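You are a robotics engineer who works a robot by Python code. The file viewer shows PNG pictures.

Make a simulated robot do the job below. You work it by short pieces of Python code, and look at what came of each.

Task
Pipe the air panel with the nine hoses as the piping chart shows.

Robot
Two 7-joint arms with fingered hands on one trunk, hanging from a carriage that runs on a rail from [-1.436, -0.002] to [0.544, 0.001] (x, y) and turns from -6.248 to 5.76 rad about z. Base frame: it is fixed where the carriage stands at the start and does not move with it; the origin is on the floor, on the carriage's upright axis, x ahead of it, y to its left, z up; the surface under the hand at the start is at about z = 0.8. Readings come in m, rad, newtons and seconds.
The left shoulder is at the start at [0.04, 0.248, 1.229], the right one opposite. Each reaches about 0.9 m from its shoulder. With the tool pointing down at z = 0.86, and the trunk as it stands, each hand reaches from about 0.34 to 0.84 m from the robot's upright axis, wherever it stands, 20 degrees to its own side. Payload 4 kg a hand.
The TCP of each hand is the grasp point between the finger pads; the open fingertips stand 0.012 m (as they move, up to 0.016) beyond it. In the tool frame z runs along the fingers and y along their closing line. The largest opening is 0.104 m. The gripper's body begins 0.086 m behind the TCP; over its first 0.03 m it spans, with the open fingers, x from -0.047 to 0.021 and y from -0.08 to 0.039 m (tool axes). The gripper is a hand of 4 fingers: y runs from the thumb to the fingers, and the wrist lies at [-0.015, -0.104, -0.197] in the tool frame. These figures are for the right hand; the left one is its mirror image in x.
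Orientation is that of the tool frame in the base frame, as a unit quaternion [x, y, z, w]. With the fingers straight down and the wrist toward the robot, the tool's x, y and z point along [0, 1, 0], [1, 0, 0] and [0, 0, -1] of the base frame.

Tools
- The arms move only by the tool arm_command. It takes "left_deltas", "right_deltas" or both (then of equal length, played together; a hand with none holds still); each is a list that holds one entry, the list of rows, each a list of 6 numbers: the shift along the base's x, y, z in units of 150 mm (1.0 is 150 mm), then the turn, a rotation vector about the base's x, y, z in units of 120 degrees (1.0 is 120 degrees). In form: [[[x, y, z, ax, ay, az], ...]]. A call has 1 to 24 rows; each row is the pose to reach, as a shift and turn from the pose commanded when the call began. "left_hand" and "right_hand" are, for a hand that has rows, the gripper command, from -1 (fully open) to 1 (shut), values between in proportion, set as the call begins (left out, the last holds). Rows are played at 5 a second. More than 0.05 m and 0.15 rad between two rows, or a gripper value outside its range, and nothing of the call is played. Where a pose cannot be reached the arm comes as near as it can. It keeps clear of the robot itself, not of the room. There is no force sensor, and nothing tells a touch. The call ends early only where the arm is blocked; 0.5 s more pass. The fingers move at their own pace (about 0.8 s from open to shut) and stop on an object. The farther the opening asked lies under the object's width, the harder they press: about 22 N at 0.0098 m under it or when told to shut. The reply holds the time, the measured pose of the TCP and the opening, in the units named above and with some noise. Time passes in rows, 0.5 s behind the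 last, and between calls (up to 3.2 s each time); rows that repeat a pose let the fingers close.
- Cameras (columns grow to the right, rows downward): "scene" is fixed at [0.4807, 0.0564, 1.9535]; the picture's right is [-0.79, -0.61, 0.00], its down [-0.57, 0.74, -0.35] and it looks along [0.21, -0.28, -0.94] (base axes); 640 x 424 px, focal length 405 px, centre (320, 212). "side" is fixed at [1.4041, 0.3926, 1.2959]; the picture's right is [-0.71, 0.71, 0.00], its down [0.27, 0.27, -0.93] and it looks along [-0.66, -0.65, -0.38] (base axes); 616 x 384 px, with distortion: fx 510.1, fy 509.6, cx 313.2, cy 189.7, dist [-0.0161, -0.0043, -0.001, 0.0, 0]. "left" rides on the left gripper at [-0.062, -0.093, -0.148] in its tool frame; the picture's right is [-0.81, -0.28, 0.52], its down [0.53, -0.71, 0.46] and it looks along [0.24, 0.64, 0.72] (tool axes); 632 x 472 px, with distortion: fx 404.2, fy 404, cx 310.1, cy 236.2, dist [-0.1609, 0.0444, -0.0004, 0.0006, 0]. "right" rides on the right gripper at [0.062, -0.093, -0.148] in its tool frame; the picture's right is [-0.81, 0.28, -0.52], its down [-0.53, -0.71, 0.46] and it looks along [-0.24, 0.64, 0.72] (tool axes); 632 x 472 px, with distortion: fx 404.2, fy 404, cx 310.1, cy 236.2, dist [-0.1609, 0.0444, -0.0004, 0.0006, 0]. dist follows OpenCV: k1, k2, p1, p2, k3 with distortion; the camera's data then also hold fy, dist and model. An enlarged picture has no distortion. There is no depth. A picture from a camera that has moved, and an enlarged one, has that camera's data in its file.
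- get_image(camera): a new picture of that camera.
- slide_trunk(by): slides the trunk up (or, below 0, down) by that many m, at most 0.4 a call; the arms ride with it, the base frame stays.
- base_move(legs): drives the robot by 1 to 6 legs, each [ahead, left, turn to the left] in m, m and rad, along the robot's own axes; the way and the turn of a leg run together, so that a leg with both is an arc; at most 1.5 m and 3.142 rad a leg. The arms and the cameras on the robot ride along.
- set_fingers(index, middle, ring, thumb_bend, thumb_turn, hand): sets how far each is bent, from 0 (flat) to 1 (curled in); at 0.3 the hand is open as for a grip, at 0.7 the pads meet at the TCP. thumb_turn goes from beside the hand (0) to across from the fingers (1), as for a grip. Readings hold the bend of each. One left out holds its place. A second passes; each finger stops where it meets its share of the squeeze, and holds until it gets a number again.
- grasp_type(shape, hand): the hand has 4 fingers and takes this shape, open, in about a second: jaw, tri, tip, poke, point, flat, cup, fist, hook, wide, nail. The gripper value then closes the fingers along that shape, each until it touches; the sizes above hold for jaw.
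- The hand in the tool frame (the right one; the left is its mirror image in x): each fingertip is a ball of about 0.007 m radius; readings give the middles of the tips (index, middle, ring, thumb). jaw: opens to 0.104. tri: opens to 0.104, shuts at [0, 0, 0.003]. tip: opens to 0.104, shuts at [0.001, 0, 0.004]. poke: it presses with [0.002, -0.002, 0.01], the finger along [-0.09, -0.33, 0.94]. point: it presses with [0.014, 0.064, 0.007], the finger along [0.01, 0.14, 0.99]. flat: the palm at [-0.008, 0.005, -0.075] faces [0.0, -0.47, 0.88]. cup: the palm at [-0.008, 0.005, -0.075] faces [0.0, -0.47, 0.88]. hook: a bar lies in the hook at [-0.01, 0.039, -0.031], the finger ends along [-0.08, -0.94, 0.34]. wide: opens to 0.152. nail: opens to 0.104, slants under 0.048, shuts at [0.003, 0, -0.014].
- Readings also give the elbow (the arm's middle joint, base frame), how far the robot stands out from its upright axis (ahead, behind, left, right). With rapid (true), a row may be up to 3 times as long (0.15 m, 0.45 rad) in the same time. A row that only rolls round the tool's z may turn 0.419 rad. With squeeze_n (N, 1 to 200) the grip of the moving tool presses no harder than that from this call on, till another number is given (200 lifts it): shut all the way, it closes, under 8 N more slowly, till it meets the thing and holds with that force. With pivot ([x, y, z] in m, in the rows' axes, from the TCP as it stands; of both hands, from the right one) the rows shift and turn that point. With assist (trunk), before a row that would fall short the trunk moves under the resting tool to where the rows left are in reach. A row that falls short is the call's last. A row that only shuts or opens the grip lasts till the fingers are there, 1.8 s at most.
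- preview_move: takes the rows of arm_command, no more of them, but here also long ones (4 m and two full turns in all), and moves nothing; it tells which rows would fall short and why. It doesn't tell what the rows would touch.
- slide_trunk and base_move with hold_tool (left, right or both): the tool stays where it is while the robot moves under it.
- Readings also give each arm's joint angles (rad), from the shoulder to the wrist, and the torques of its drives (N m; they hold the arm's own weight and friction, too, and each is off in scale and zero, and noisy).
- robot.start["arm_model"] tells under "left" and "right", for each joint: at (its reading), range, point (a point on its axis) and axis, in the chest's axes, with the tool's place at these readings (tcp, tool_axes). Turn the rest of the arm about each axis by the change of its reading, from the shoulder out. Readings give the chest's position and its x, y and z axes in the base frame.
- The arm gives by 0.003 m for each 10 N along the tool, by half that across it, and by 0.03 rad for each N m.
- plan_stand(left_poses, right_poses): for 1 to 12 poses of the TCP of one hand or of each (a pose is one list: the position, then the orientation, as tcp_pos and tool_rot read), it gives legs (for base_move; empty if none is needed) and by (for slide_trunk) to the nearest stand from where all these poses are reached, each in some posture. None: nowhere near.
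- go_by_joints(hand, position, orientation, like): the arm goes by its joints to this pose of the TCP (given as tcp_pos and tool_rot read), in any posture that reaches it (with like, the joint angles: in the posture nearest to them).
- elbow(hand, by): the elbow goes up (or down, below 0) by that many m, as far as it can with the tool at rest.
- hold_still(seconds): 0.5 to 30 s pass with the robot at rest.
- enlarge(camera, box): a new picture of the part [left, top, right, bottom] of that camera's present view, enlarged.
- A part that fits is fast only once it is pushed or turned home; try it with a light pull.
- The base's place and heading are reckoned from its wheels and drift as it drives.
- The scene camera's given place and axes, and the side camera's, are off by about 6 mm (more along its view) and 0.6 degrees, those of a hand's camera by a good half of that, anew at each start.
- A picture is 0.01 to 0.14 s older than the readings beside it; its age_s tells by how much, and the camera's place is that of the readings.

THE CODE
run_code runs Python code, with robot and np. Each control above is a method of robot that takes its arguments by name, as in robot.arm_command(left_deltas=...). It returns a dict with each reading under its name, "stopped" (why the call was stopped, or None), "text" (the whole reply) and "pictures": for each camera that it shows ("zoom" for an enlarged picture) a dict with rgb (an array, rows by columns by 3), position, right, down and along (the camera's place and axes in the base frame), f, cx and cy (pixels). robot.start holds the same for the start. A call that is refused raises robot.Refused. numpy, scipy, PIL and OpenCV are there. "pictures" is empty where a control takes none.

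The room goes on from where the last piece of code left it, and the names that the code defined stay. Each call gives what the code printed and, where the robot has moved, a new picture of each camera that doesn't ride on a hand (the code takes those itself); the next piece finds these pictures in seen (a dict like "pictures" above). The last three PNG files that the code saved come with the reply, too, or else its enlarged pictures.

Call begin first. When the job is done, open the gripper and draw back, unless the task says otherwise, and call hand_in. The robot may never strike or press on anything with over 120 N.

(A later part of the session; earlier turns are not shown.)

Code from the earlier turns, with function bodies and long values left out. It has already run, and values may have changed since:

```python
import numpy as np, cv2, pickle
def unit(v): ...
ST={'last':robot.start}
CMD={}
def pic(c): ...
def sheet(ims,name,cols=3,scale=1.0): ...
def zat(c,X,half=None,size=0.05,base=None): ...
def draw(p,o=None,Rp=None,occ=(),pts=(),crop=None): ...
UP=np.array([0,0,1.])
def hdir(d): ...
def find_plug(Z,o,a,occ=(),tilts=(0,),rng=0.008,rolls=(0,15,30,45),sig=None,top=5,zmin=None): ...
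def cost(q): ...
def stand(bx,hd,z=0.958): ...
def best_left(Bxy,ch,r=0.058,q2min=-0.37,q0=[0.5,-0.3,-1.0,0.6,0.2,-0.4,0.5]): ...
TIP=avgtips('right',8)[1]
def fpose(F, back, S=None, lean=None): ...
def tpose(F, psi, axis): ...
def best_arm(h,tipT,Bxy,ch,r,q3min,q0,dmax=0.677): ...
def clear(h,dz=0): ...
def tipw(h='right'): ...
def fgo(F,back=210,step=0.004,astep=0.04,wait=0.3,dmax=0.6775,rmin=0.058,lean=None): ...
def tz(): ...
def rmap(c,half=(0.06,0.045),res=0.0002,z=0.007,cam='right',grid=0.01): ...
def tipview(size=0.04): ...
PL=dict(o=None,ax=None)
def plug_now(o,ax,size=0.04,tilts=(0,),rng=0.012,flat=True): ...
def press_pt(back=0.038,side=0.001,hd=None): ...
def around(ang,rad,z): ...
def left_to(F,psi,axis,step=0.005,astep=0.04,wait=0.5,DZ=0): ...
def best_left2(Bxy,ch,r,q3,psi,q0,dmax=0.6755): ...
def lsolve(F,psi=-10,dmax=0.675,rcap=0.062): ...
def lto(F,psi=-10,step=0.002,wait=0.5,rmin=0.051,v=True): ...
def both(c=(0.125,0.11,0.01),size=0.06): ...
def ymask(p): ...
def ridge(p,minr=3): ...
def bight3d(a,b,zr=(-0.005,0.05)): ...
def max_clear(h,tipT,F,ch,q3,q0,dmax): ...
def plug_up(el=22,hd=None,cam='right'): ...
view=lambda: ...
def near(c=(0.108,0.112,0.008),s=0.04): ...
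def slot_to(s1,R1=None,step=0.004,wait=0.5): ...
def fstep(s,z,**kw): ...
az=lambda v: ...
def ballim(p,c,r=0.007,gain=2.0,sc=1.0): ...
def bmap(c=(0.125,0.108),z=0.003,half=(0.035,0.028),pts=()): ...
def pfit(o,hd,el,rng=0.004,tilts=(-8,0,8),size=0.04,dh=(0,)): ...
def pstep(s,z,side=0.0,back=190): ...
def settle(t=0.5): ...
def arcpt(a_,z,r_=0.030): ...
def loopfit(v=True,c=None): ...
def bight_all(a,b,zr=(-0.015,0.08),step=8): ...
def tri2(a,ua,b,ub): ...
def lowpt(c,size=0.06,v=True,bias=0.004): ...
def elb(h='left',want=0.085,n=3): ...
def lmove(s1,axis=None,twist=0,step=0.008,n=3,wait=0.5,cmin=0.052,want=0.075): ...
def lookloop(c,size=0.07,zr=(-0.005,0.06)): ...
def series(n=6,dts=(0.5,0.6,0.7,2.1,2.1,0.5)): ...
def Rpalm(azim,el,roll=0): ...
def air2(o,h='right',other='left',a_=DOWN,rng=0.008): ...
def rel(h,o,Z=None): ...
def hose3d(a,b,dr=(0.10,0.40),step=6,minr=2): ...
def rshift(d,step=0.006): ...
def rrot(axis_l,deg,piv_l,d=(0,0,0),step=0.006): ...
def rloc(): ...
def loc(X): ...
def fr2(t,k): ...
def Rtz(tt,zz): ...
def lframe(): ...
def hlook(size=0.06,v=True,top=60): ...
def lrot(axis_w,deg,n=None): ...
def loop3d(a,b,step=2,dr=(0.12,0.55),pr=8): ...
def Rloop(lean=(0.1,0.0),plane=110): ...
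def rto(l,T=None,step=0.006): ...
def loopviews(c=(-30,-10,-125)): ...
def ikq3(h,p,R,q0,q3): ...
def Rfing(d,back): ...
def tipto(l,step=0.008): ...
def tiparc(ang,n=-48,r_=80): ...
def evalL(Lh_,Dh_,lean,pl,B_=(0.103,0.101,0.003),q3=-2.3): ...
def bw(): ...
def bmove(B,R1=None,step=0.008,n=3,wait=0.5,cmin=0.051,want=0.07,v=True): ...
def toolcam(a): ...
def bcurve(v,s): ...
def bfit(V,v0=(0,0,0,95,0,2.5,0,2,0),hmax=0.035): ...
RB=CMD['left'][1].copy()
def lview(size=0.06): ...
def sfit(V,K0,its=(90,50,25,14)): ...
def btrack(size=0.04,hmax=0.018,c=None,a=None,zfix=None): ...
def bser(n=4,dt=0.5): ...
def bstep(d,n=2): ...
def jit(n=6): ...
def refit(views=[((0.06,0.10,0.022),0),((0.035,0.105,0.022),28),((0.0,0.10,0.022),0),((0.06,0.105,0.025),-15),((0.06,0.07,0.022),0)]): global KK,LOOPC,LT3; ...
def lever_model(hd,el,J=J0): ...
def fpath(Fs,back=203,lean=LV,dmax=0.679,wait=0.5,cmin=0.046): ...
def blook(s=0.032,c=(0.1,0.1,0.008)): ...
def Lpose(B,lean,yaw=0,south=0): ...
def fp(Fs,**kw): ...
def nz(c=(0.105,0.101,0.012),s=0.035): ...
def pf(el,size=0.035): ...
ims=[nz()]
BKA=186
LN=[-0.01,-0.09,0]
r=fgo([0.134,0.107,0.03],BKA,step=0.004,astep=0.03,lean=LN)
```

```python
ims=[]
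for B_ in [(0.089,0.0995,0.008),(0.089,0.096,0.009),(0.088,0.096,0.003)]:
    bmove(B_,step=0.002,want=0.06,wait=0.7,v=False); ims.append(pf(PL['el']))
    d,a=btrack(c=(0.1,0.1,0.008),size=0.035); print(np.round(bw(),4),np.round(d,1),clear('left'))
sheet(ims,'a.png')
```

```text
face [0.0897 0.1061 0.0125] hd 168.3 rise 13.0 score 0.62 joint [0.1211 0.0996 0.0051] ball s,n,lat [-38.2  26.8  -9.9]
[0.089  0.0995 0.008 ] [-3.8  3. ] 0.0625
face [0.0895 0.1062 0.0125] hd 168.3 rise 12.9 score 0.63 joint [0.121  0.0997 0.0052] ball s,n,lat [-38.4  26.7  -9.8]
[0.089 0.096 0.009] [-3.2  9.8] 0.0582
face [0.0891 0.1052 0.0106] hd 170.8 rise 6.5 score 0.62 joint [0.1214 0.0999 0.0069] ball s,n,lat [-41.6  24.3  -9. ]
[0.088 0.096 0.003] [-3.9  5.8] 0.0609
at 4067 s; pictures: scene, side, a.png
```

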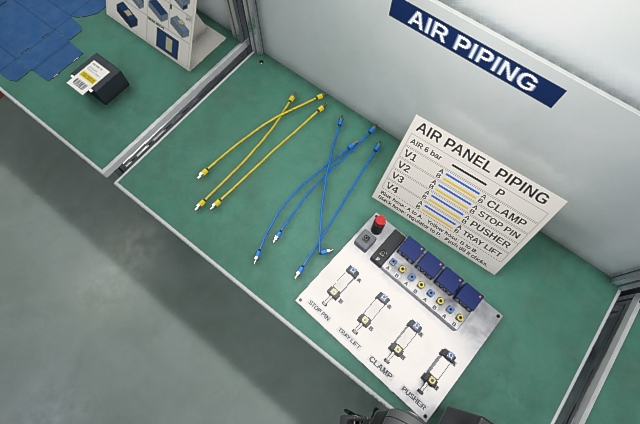

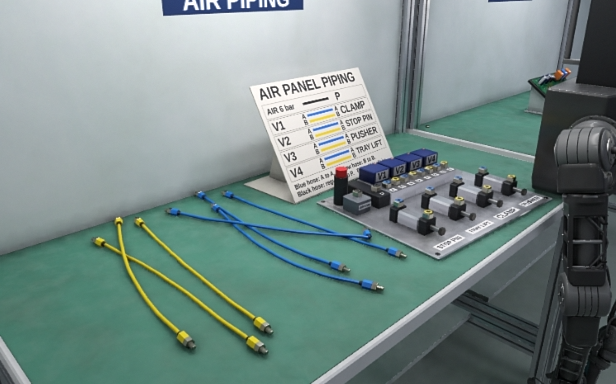

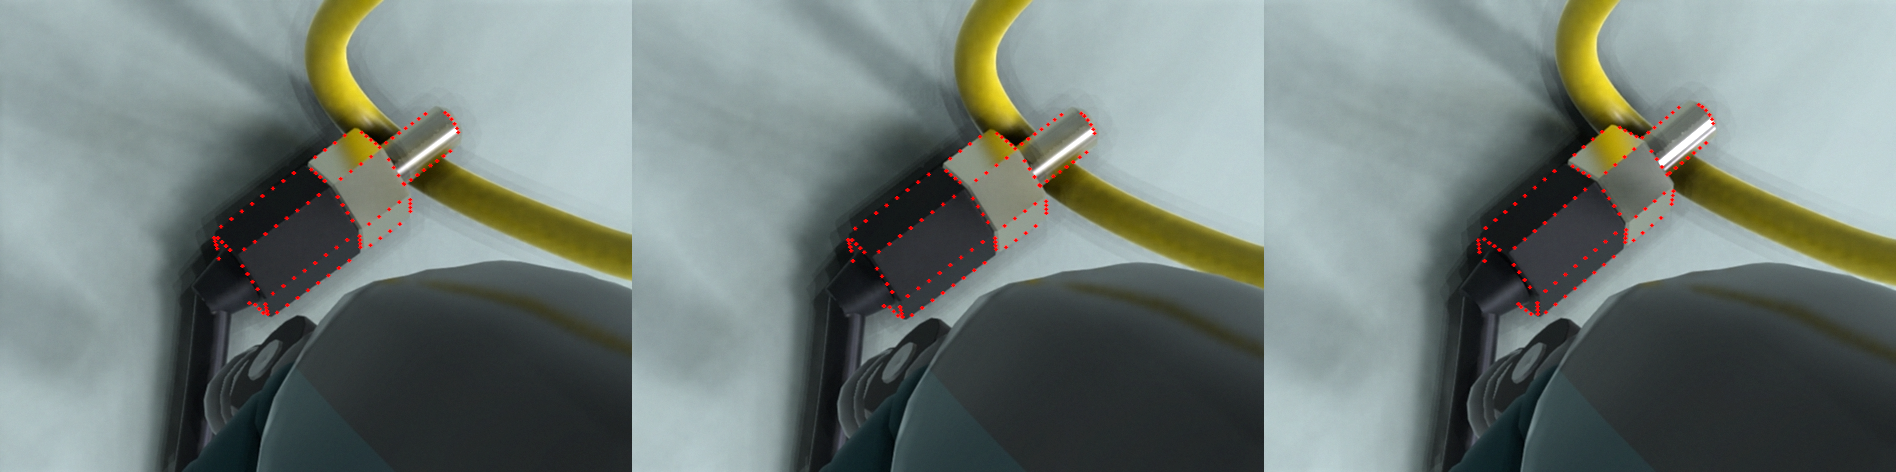

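```python
ims=[]
for B_ in [(0.094,0.094,0.011),(0.096,0.086,0.013),(0.097,0.078,0.013)]:
    bmove(B_,step=0.002,want=0.06,wait=0.7,v=False,cmin=0.048); ims.append(pf(PL['el']+3))
    d,a=btrack(c=(0.1,0.1,0.008),size=0.035); print(np.round(bw(),4),np.round(d,1),clear('left'),ST['last']['left_bend'][:3])
    if PL['hd']>183: break
sheet(ims,'a.png')
```

```text
face [0.0902 0.1039 0.0149] hd 171.2 rise 15.9 score 0.69 joint [0.1216 0.0991 0.0058] ball s,n,lat [-37.   26.3  -9.7]
[0.094 0.094 0.011] [-7.8  6.1] 0.0691 [0.78, 0.8, 0.8]
face [0.0915 0.0989 0.0165] hd 180.7 rise 24.6 score 0.22 joint [0.1215 0.0993 0.0028] ball s,n,lat [-33.1  30.   -7.6]
[0.096 0.086 0.013] [-8.3  2.6] 0.0665 [0.78, 0.8, 0.8]
face [0.0924 0.0954 0.0177] hd 190.1 rise 24.3 score 0.73 joint [0.122  0.1007 0.0041] ball s,n,lat [-34.1  28.9  -4.1]
[0.097 0.078 0.013] [-9.2  9.4] 0.0585 [0.78, 0.8, 0.8]
at 4077 s; pictures: scene, side, a.png
```

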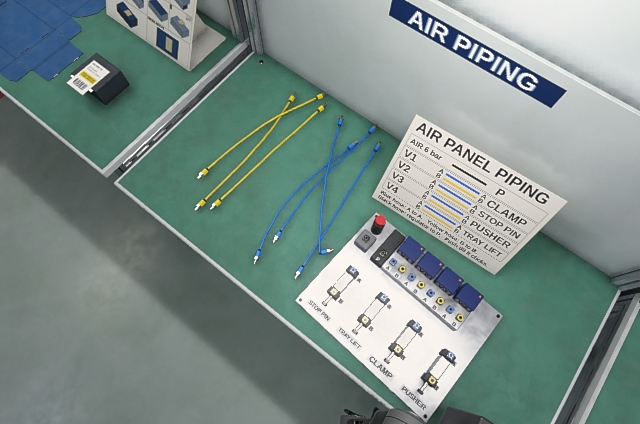

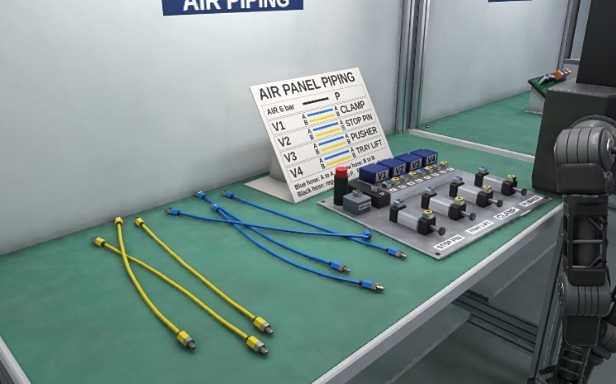

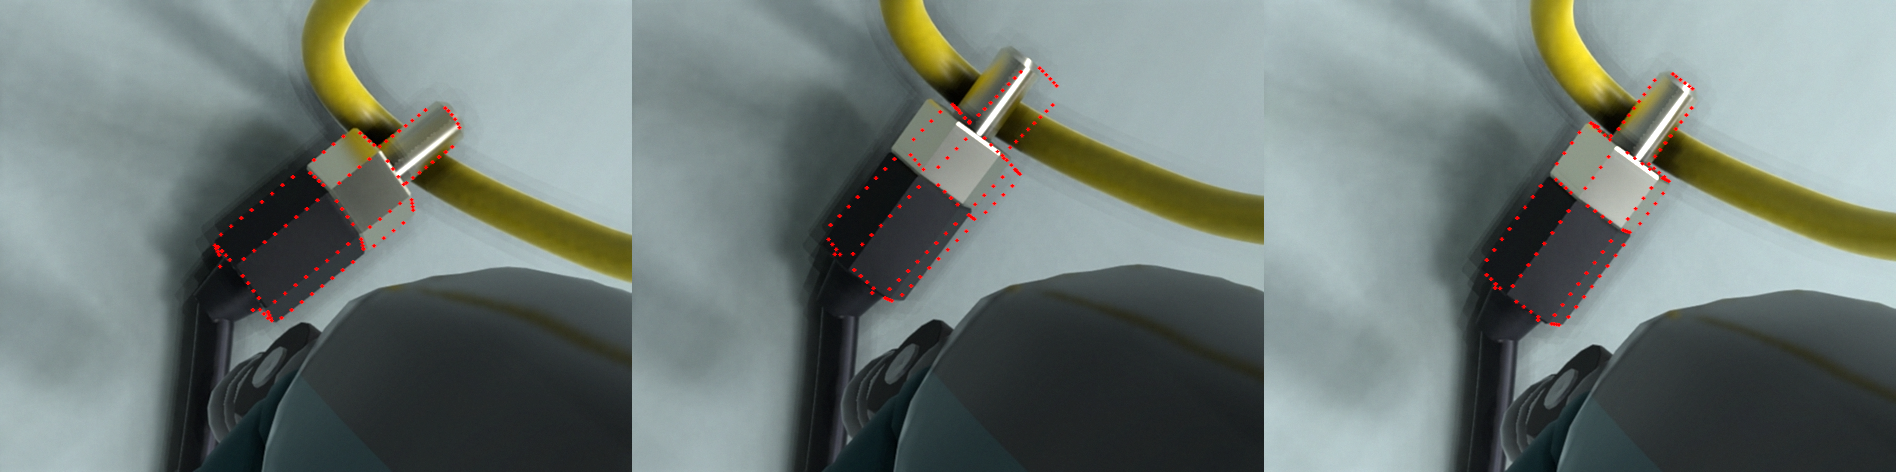

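```python
elb('right',0.07); Fl=np.array([0.1280,0.1037,0.0]); LN=[0,-0.09,0]; BKA=186
fp([Fl+[0.003,0.002,0.026],Fl+[0,0,0.022],Fl+[0,0,0.018],Fl+[0,0,0.0155]]); ims=[pf(24)]
fp([Fl+[0,0,0.0135],Fl+[0,0,0.0118]],dmax=0.680); ims.append(pf(24))
bmove((0.087,0.091,0.0048),step=0.003,want=0.06,wait=1,v=False,cmin=0.048); ims.append(pf(22)); ims.append(blook(0.035))
sheet(ims,'a.png',cols=2)
```

```text
tip [0.1288 0.1036 0.0148] 0.0562 0.9564999999999999 0.422 [3.23, -1.18]
face [0.0964 0.0914 0.0183] hd 199.4 rise 5.8 score 0.42 joint [0.1274 0.1023 0.0149] ball s,n,lat [-34.    0.7  -1.2]
tip [0.1298 0.1045 0.0141] 0.0514 0.9564999999999999 0.335 [2.17, -2.52]
face [0.0954 0.0862 0.0145] hd 205.4 rise 24.4 score 0.76 joint [0.1225 0.0991 0.0009] ball s,n,lat [-34.8  12.8  -1.8]
face [0.0941 0.087  0.015 ] hd 200.9 rise 24.5 score 0.75 joint [0.1221 0.0978 0.0013] ball s,n,lat [-35.6  12.7  -3.4]
cmd [0.087  0.091  0.0048] offset [-0.4  5.1] at [0.0866 0.0961 0.0048] 0.064 [0.78, 0.8, 0.8]
at 4088 s; pictures: scene, side, a.png
```

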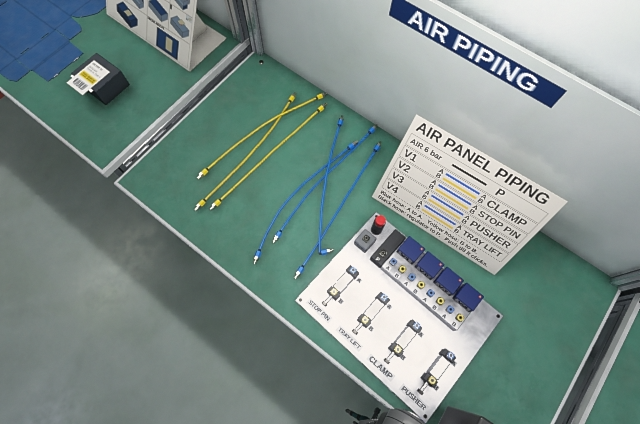

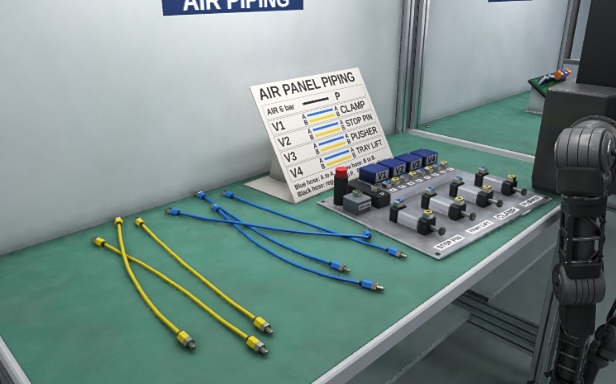

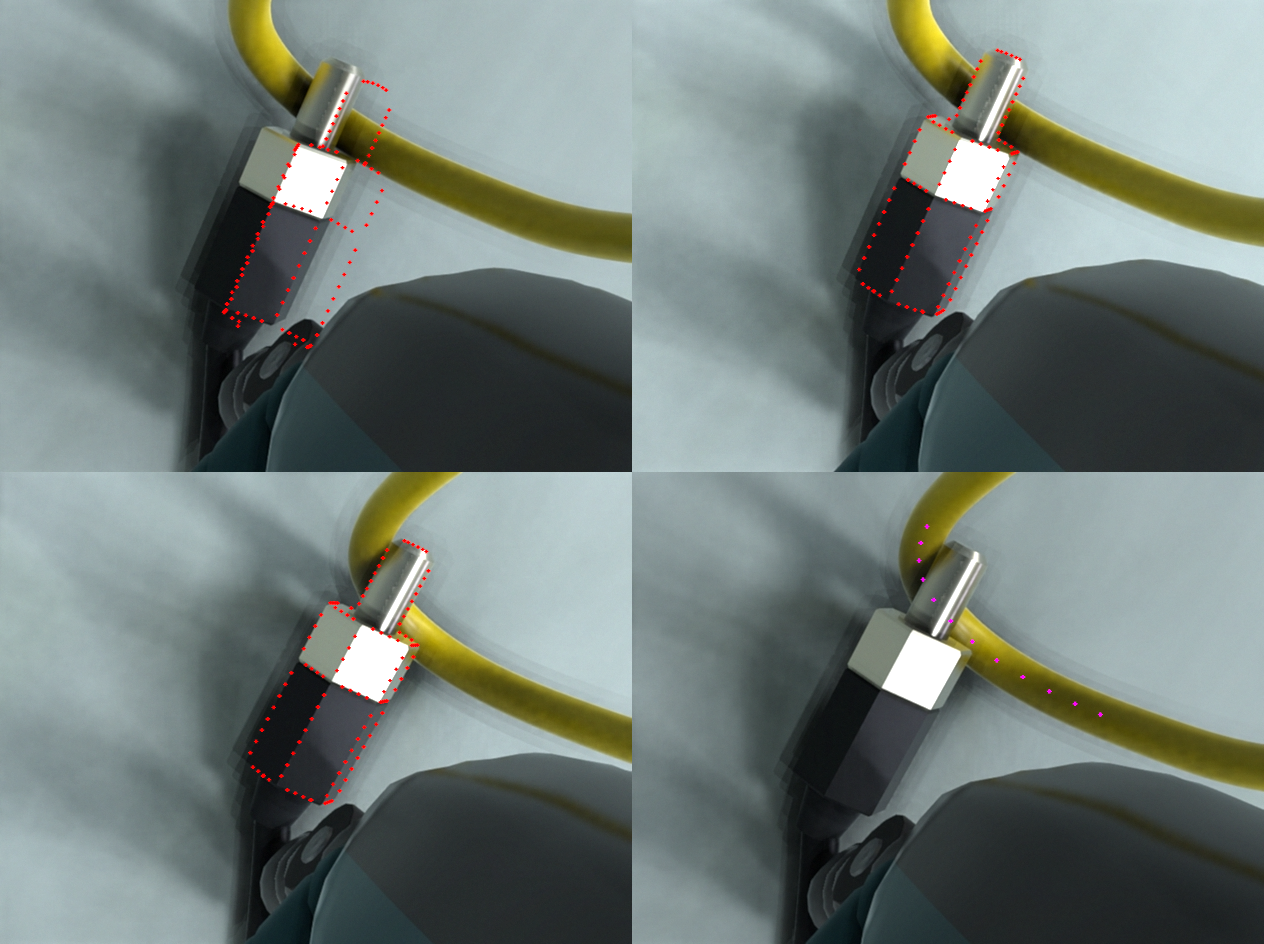

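```python
bmove((0.074,0.083,0.0052),step=0.003,want=0.06,wait=1.5,v=False,cmin=0.048); ims=[pf(24),blook(0.04,(0.085,0.09,0.012))]
V=[lview()]; print(ST['last']['left_joint angles'])
sheet(ims+[np.clip(V[0]['rgb']*1.5,0,255)],'a.png')
```

```text
face [0.0924 0.0915 0.0143] hd 191.1 rise 22.9 score 0.64 joint [0.1222 0.0973 0.0015] ball s,n,lat [-35.4  12.2  -5.1]
cmd [0.074  0.083  0.0052] offset [-0.7  3.1] at [0.0733 0.0861 0.0052] 0.0607 [0.78, 0.8, 0.8]
[0.485, -0.045, -2.276, 0.822, -1.417, 0.298, -2.433]
at 4093 s; pictures: scene, side, a.png
```

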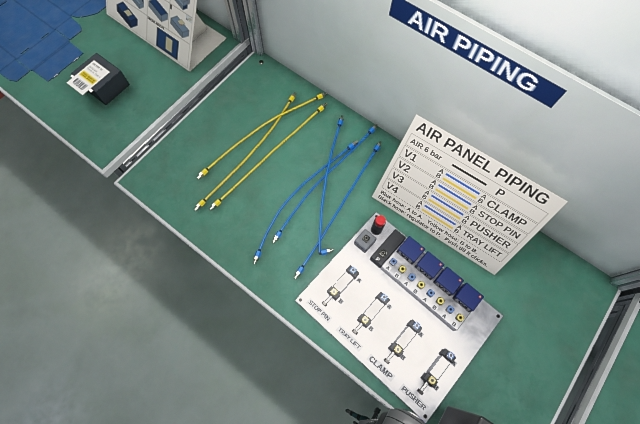

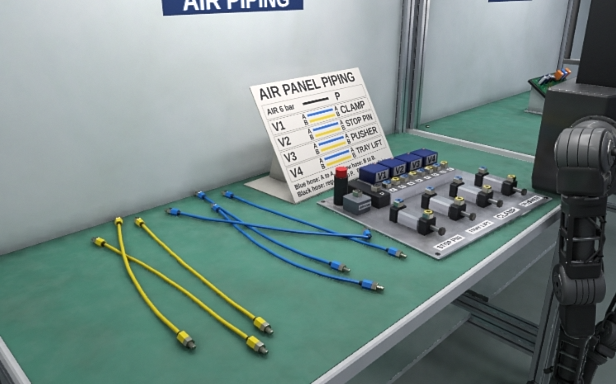

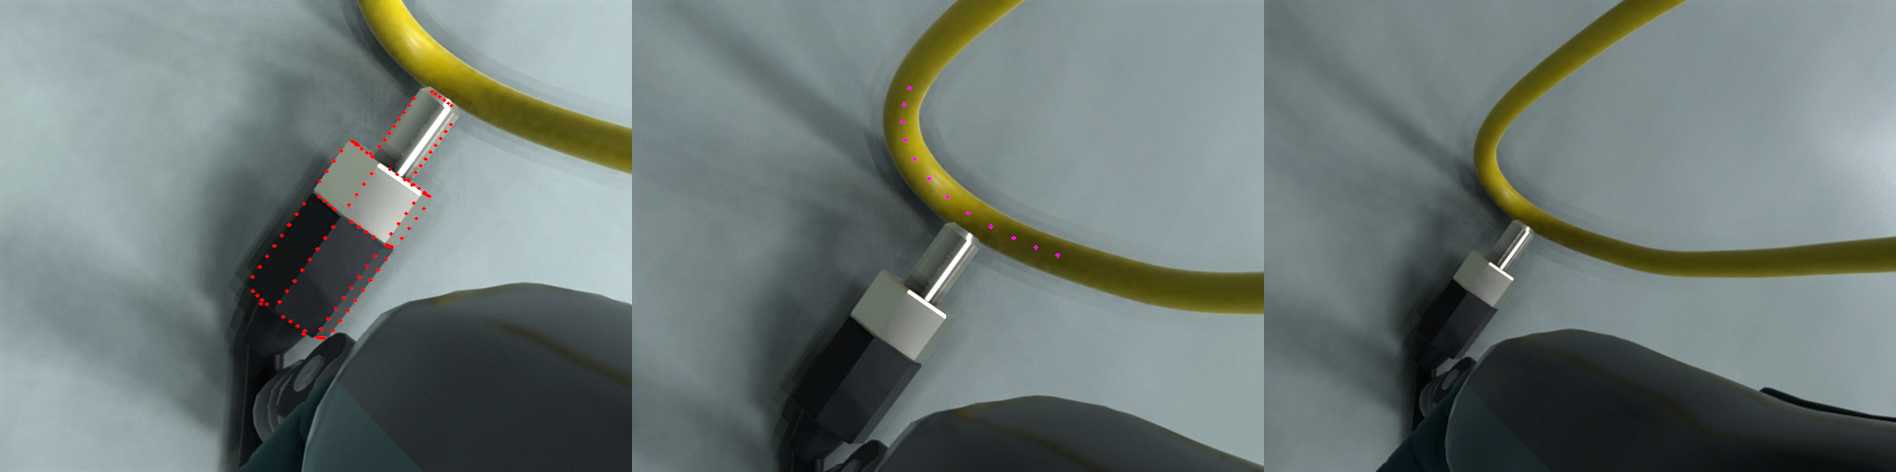

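```python
ims=[]
def bm(B,**kw): bmove(B,**{**dict(step=0.003,want=0.06,wait=0.3,v=False,cmin=0.047),**kw})
bm((0.088,0.0895,0.0046),step=0.005,wait=0); bm((0.106,0.092,0.0042),step=0.005,wait=0.5); ims.append(pf(24)); d,a=btrack(c=(0.1,0.1,0.008),size=0.035); print(np.round(ST['B'],4),clear('left'))
for B_ in [(0.113,0.0925,0.0025),(0.116,0.093,0.0048),(0.119,0.093,0.002),(0.122,0.093,0.004)]: bm(B_,wait=0)
settle(0.5); ims.append(pf(26)); ims.append(blook(0.035)); print(ST['last']['left_joint angles'])
sheet(ims,'a.png')
```

```text
STOP 0.0365 0.9564999999999999 [0.248, -0.058, -1.682, 0.675, -1.892, 0.545, -2.56]
Traceback (most recent call last):
  File "code452", line 3, in <module>
    bm((0.088,0.0895,0.0046),step=0.005,wait=0); bm((0.106,0.092,0.0042),step=0.005,wait=0.5); ims.append(pf(24)); d,a=btrack(c=(0.1,0.1,0.008),size=0.035); print(np.round(ST['B'],4),clear('left'))
                                                 ~~^^^^^^^^^^^^^^^^^^^^^^^^^^^^^^^^^^^^^^^^^^
  File "code452", line 2, in bm
    def bm(B,**kw): bmove(B,**{**dict(step=0.003,want=0.06,wait=0.3,v=False,cmin=0.047),**kw})
                    ~~~~~^^^^^^^^^^^^^^^^^^^^^^^^^^^^^^^^^^^^^^^^^^^^^^^^^^^^^^^^^^^^^^^^^^^^^
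  File "code424", line 17, in bmove
    print('STOP',clear('left'),tz(),r['left_joint angles']); upd(robot.elbow(hand='left',by=0.015)); raise RuntimeError('left')
                                                                                                     ^^^^^^^^^^^^^^^^^^^^^^^^^^
RuntimeError: left
at 4104 s; pictures: scene, side
```

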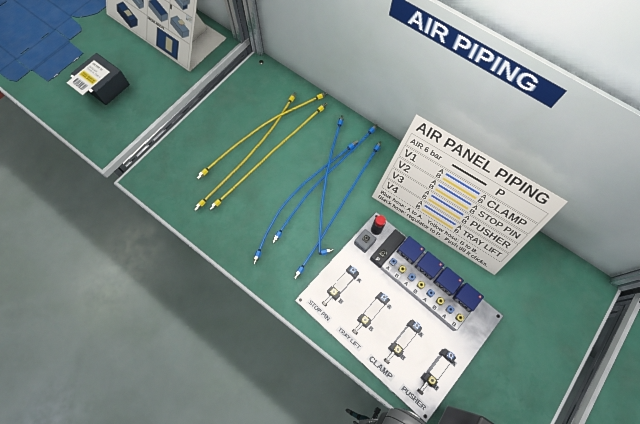

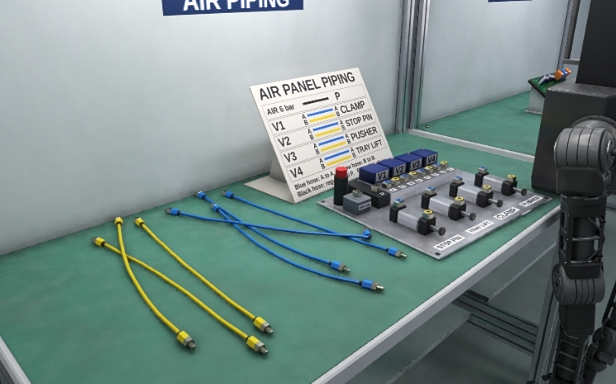

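```python
print(clear('left'),tz(),ST['last']['left_joint angles'],ST['last']['left_joint torques'],np.round(bw(),4)); print(ST['last']['text'][-300:])
elb('left',0.06); print(clear('left'),ST['last']['left_joint angles'],ST['last']['left_joint torques'][:2])
ims=[pf(24),blook(0.035),pic('left')]; sheet(ims,'a.png')
```

```text
0.0484 0.9564999999999999 [0.368, -0.094, -2.021, 0.679, -1.581, 0.429, -2.515] [4.7, -5.0, 4.13, 4.53, 0.18, -0.08, -0.05] [0.106  0.092  0.0042]
bow: [0.2189, 0.1001, 0.6338]
trunk travel left (down, up): [-0.079, 0.684]
robot x, y, heading: [-0.0073, -0.0022, 1.642]
stands out: [0.279, 0.094, 0.309, 0.319]
chest position: [-0.0117, -0.0007, 0.9564]
chest axes: [[-0.0706, 0.9975, -0.0005], [-0.9975, -0.0706, -0.0002], [-0.0002, 0.0005, 1.0]]
0.0609 [0.478, -0.175, -2.375, 0.675, -1.138, 0.307, -2.59] [5.1, -3.72]
face [0.0976 0.0929 0.0189] hd 181.4 rise 13.7 score 0.24 joint [0.1296 0.0937 0.0111] ball s,n,lat [-31.5   0.4 -10.1]
cmd [0.106  0.092  0.0042] offset [-6.9  2.9] at [0.0991 0.0949 0.0042] 0.0609 [0.78, 0.8, 0.8]
at 4107 s; pictures: scene, side, a.png
```

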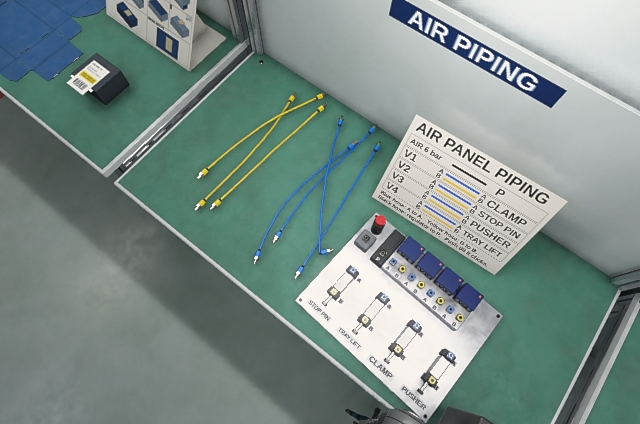

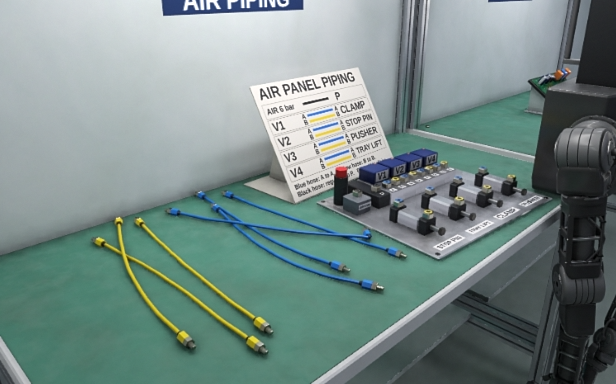

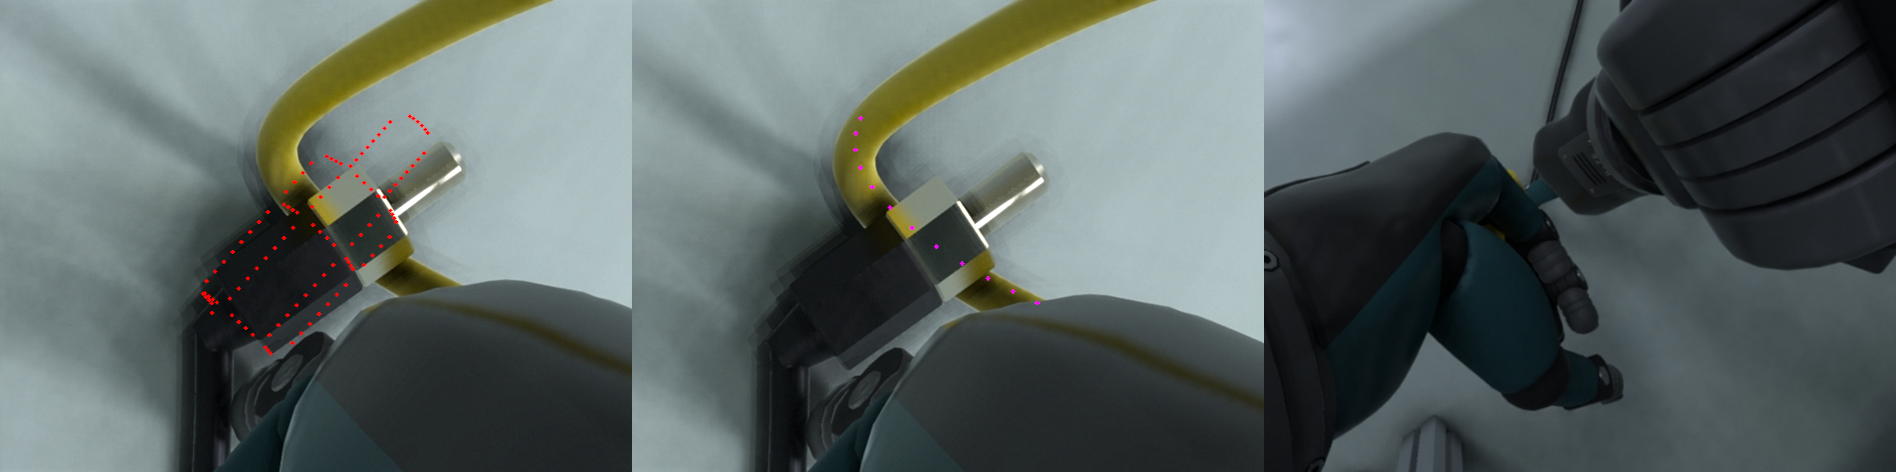

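```python
PL.update(o=np.array([0.0935,0.102,0.016]),ax=hdir(170)*0.92+UP*0.39,hd=170,el=23)
bm((0.104,0.0965,0.0036),n=1,wait=0.6); print(ST['last']['left_joint angles'],clear('left')); ims=[pf(23),blook(0.035)]
bm((0.106,0.0985,0.003),n=1,wait=0.6); print(ST['last']['left_joint angles'],clear('left')); ims+=[pf(23),blook(0.035)]
sheet(ims,'a.png',cols=2)
```

```text
[0.473, -0.169, -2.354, 0.663, -1.133, 0.319, -2.616] 0.0599
face [0.0969 0.0982 0.0143] hd 169.1 rise 18.6 score 0.61 joint [0.1277 0.0924 0.0038] ball s,n,lat [-28.8   7.  -11.2]
cmd [0.104  0.0965 0.0036] offset [-5. -1.] at [0.099  0.0955 0.0036] 0.0599 [0.78, 0.8, 0.8]
[0.452, -0.161, -2.286, 0.648, -1.21, 0.347, -2.609] 0.0574
face [0.0965 0.0981 0.0143] hd 170.1 rise 18.0 score 0.63 joint [0.1274 0.0928 0.0041] ball s,n,lat [-29.3   6.9 -10.9]
cmd [0.106  0.0985 0.003 ] offset [-7.3 -4.8] at [0.0987 0.0937 0.003 ] 0.0574 [0.78, 0.8, 0.8]
at 4111 s; pictures: scene, side, a.png
```

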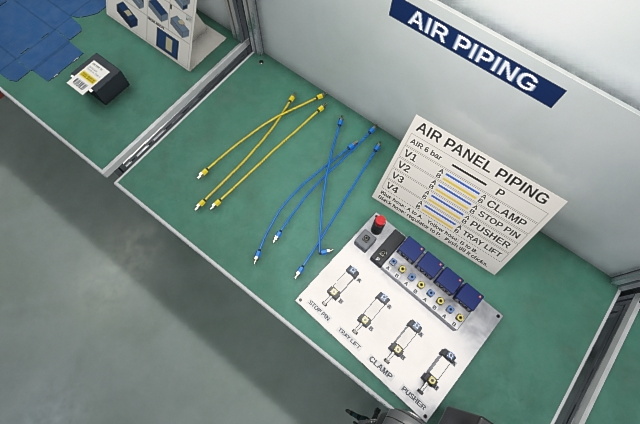

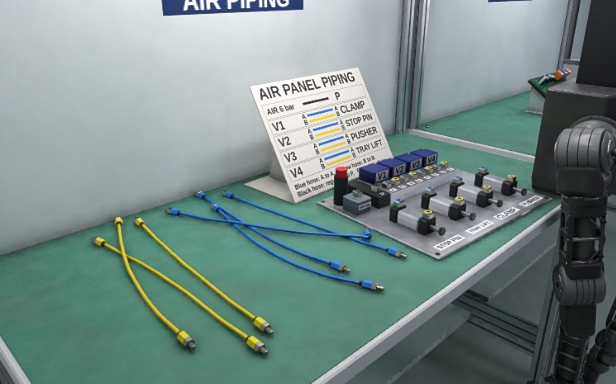

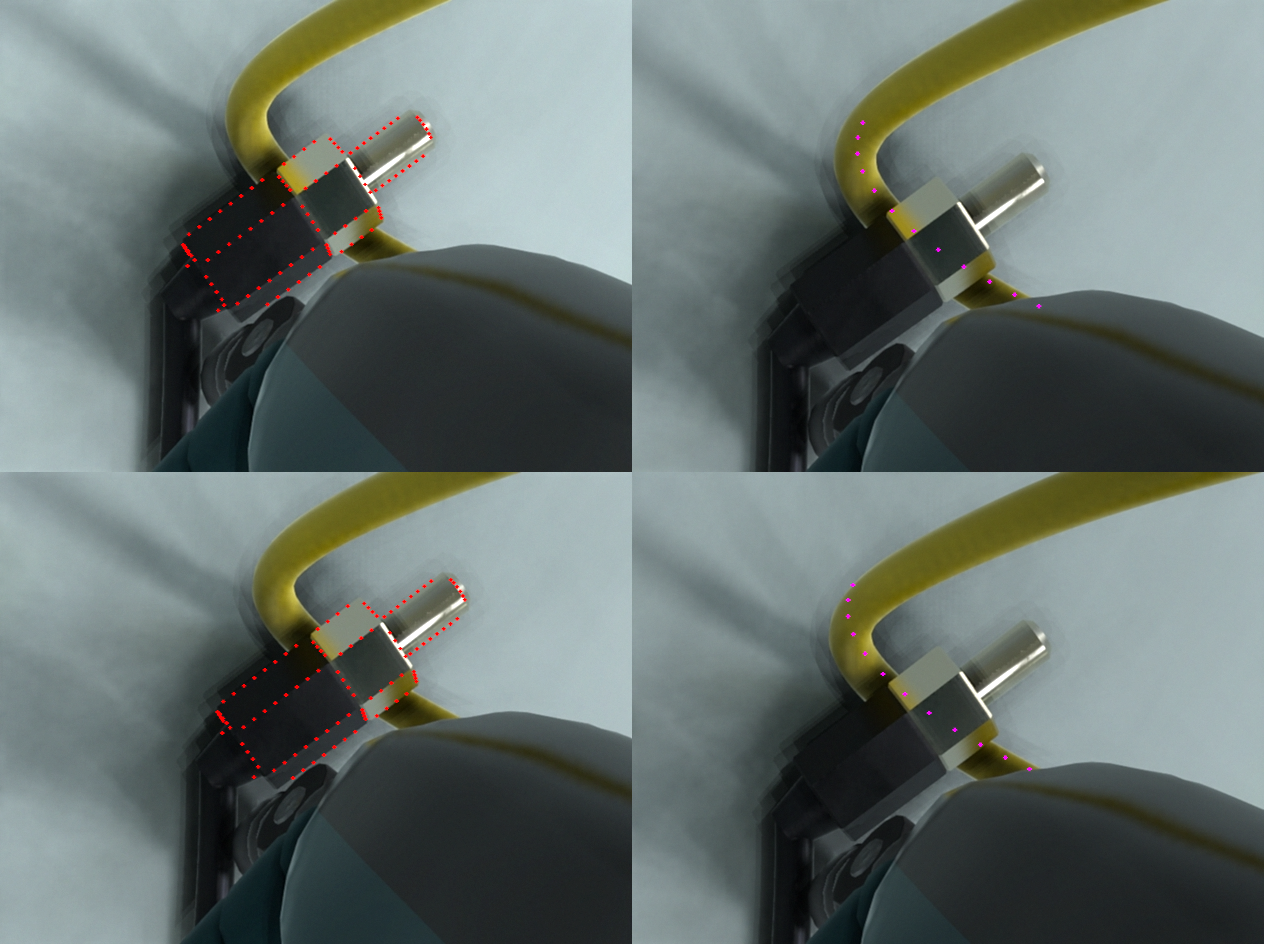

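```python
bm((0.103,0.096,0.0),n=2,wait=0); bm((0.102,0.095,-0.0035),n=2,wait=0.3); print(ST['last']['left_joint angles'],clear('left'),ST['last']['left_bend'])
fp([Fl+[0,0,0.0145],Fl+[0.001,0.001,0.018],Fl+[0.004,0.003,0.022],Fl+[0.01,0.01,0.028]]); elb('right',0.07); ims=[pf(18)]
ims.append(bmap((0.125,0.1),0.004,(0.035,0.022),pts=[(0.1275,0.0925,0.004),(0.1337,0.0968,0.004)]))
sheet(ims,'a.png',cols=2)
```

```text
[0.414, -0.154, -2.232, 0.606, -1.232, 0.363, -2.66] 0.053 [0.78, 0.8, 0.8, 0.58, 1.0]
tip [0.1377 0.1149 0.0291] 0.0631 0.9564999999999999 0.634 [3.84, -0.1]
face [0.0966 0.0977 0.0144] hd 170.5 rise 18.4 score 0.62 joint [0.1275 0.0925 0.004 ] ball s,n,lat [-31.9  25.  -22.6]
at 4118 s; pictures: scene, side, a.png
```

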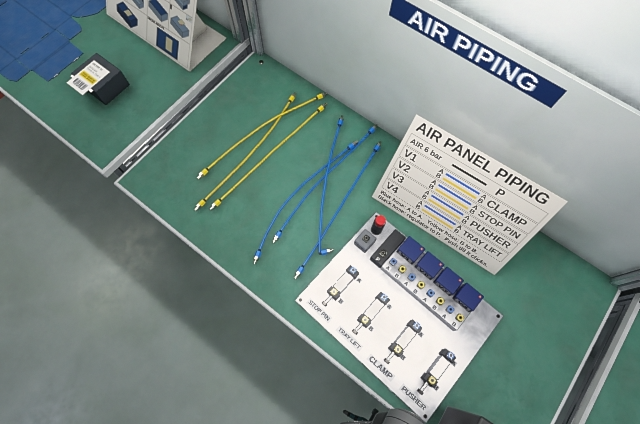

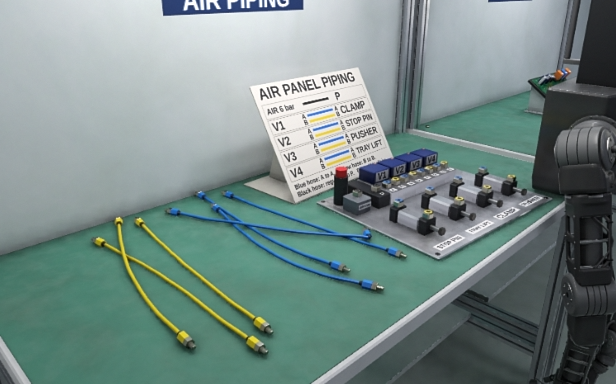

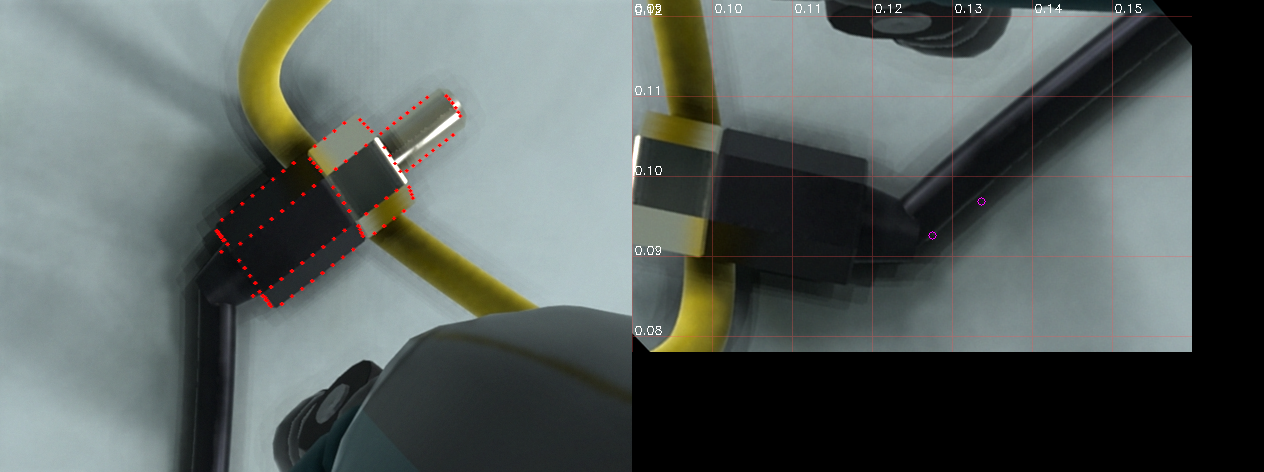

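```python
S_=np.array([0.1322,0.0986,0]); nw=np.array([-0.68,0.73,0]); LN=[0,-0.10,0]
def at(o,z): return S_+nw*o/1000+UP*z/1000
fp([(0.137,0.107,0.026),(0.136,0.1,0.022),at(-4.5,18),at(-4.5,14.5)],wait=0.2)
fp([at(-4.5,12.5),at(-2.5,12),at(0,12),at(2.5,12),at(5,12)],dmax=0.680); ims=[pf(22)]; d,a=btrack(c=(0.1,0.1,0.008),size=0.035); print(np.round(ST['B'],4))
fp([at(7.5,12),at(10,12),at(12.5,12)],dmax=0.680); ims.append(pf(PL['el']+3)); d,a=btrack(c=(0.1,0.1,0.008),size=0.035); print(np.round(ST['B'],4))
sheet(ims,'a.png',cols=2)
```

```text
tip [0.136  0.0968 0.0152] 0.0523 0.9564999999999999 0.382 [3.45, -0.91]
tip [0.1296 0.1031 0.0126] 0.0497 0.9564999999999999 0.302 [2.39, -2.75]
face [0.0905 0.0973 0.0146] hd 183.0 rise 18.9 score 0.59 joint [0.1217 0.099  0.0039] ball s,n,lat [-37.3  10.   -2.9]
[0.0987 0.0937 0.003 ]
raised 0.0002
raised 0.0004
raised 0.0007
tip [0.1246 0.1075 0.0132] 0.0479 0.9564999999999999 0.281 [2.3, -2.21]
face [0.0944 0.099  0.018 ] hd 185.9 rise 23.8 score 0.19 joint [0.1244 0.1021 0.0047] ball s,n,lat [-29.6   7.3  -5.7]
[ 0.0971  0.0891 -0.0035]
at 4124 s; pictures: scene, side, a.png
```

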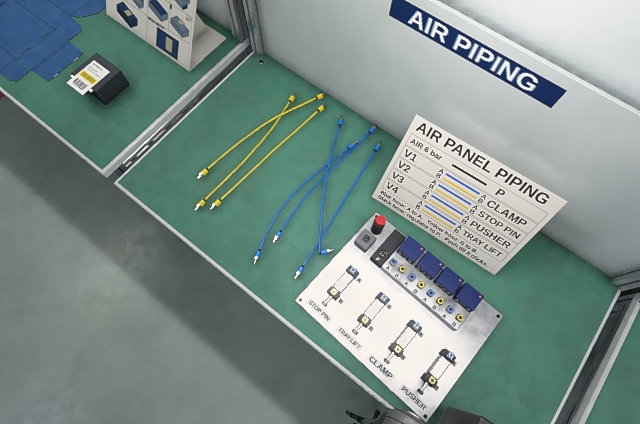

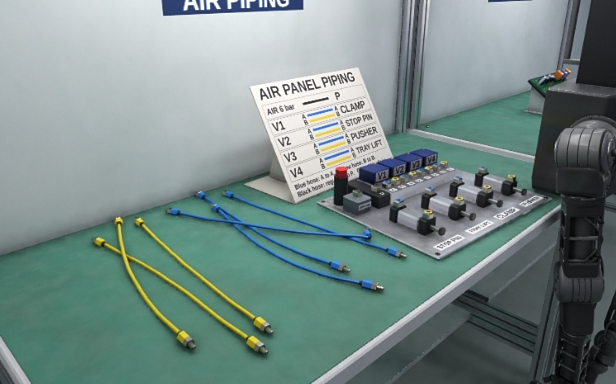

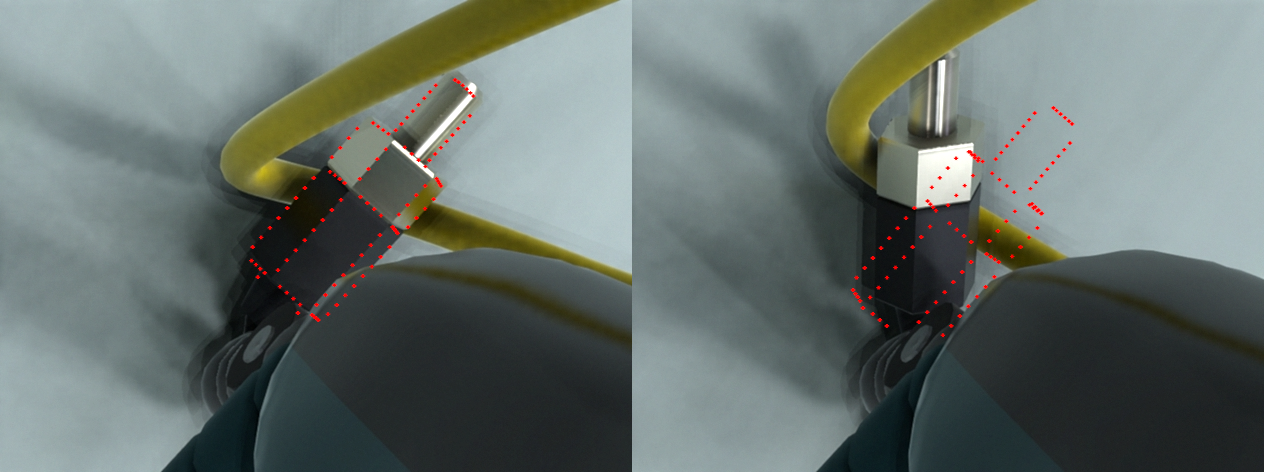

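```python
fp([at(12.5,14.5),at(12,18),at(11,23),(0.132,0.114,0.029),(0.14,0.122,0.033)]); elb('right',0.07)
PL.update(o=np.array([0.096,0.084,0.016]),ax=hdir(222)*0.92+UP*0.39,hd=222,el=23); ims=[pf(23)]
Z=zat('right',(0.1,0.095,0.012),size=0.05); ims.append(np.clip(Z['rgb']*1.5,0,255))
ims.append(bmap((0.11,0.098),0.003,(0.035,0.028))); print(ST['last']['left_bend'])
sheet(ims,'a.png',cols=3)
```

```text
tip [0.1399 0.1224 0.0337] 0.0695 0.9564999999999999 0.698 [3.42, -0.73]
face [0.0953 0.0867 0.0158] hd 226.0 rise 28.9 score 0.61 joint [ 0.1154  0.1075 -0.0002] ball s,n,lat [-41.1  42.4   7.6]
[0.78, 0.8, 0.8, 0.58, 1.0]
at 4127 s; pictures: scene, side, a.png
```

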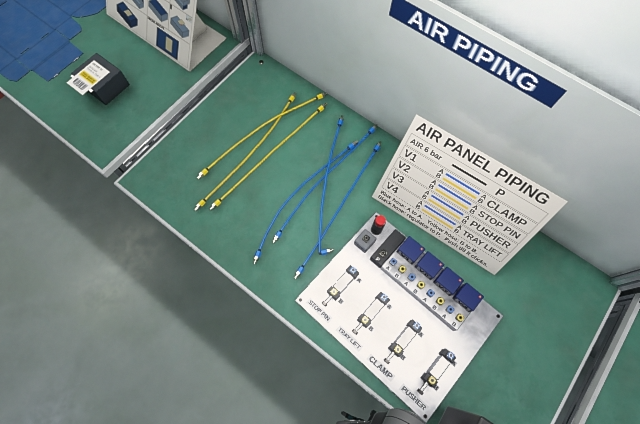

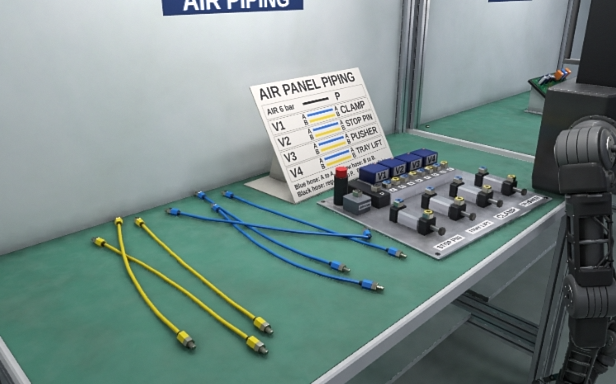

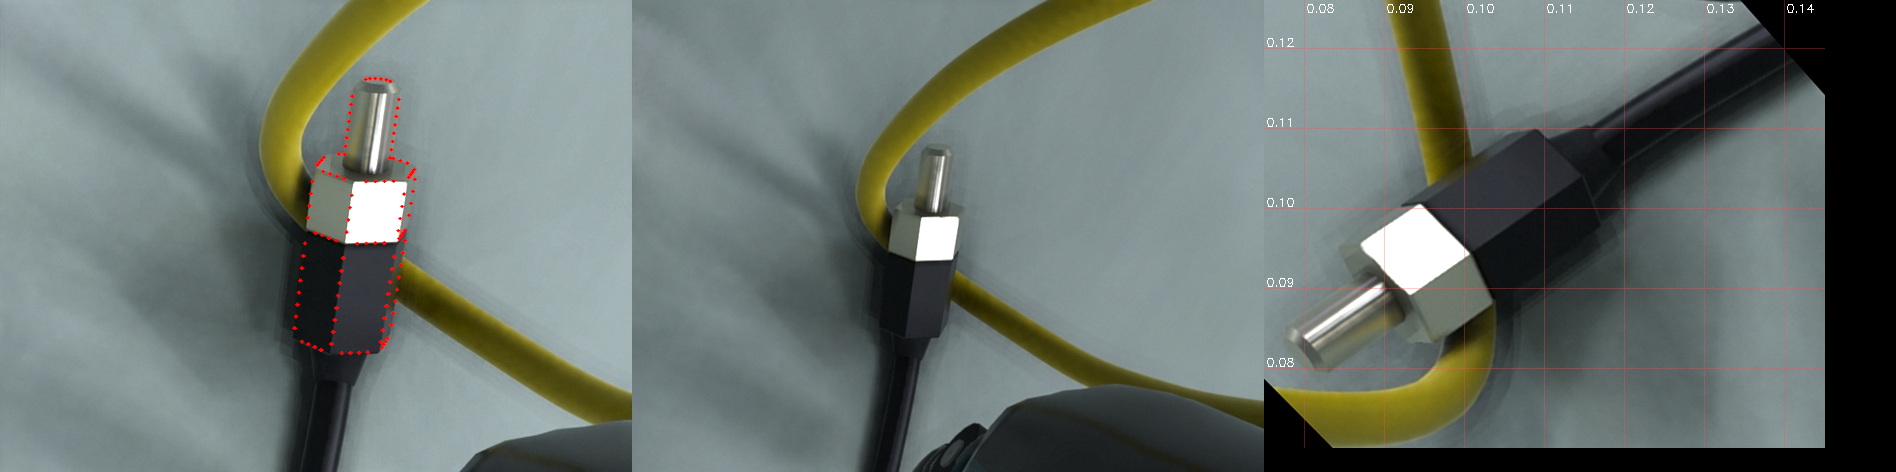

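```python
import inspect, time
settle(0.5)
im1=pf(28)
im2=nz((0.11,0.10,0.01),0.06)
zl=pic('left'); zr=pic('right')
sheet([im1,im2,zl['rgb'],zr['rgb']],'a.png',2)
print(tipw(), bw())
```

```text
face [0.0948 0.087  0.0156] hd 226.0 rise 28.7 score 0.6 joint [ 0.115   0.1078 -0.0003] ball s,n,lat [-41.2  42.5   8.2]
[0.1413 0.1223 0.0341] [ 0.102   0.095  -0.0035]
at 4128 s; pictures: scene, side, a.png
```

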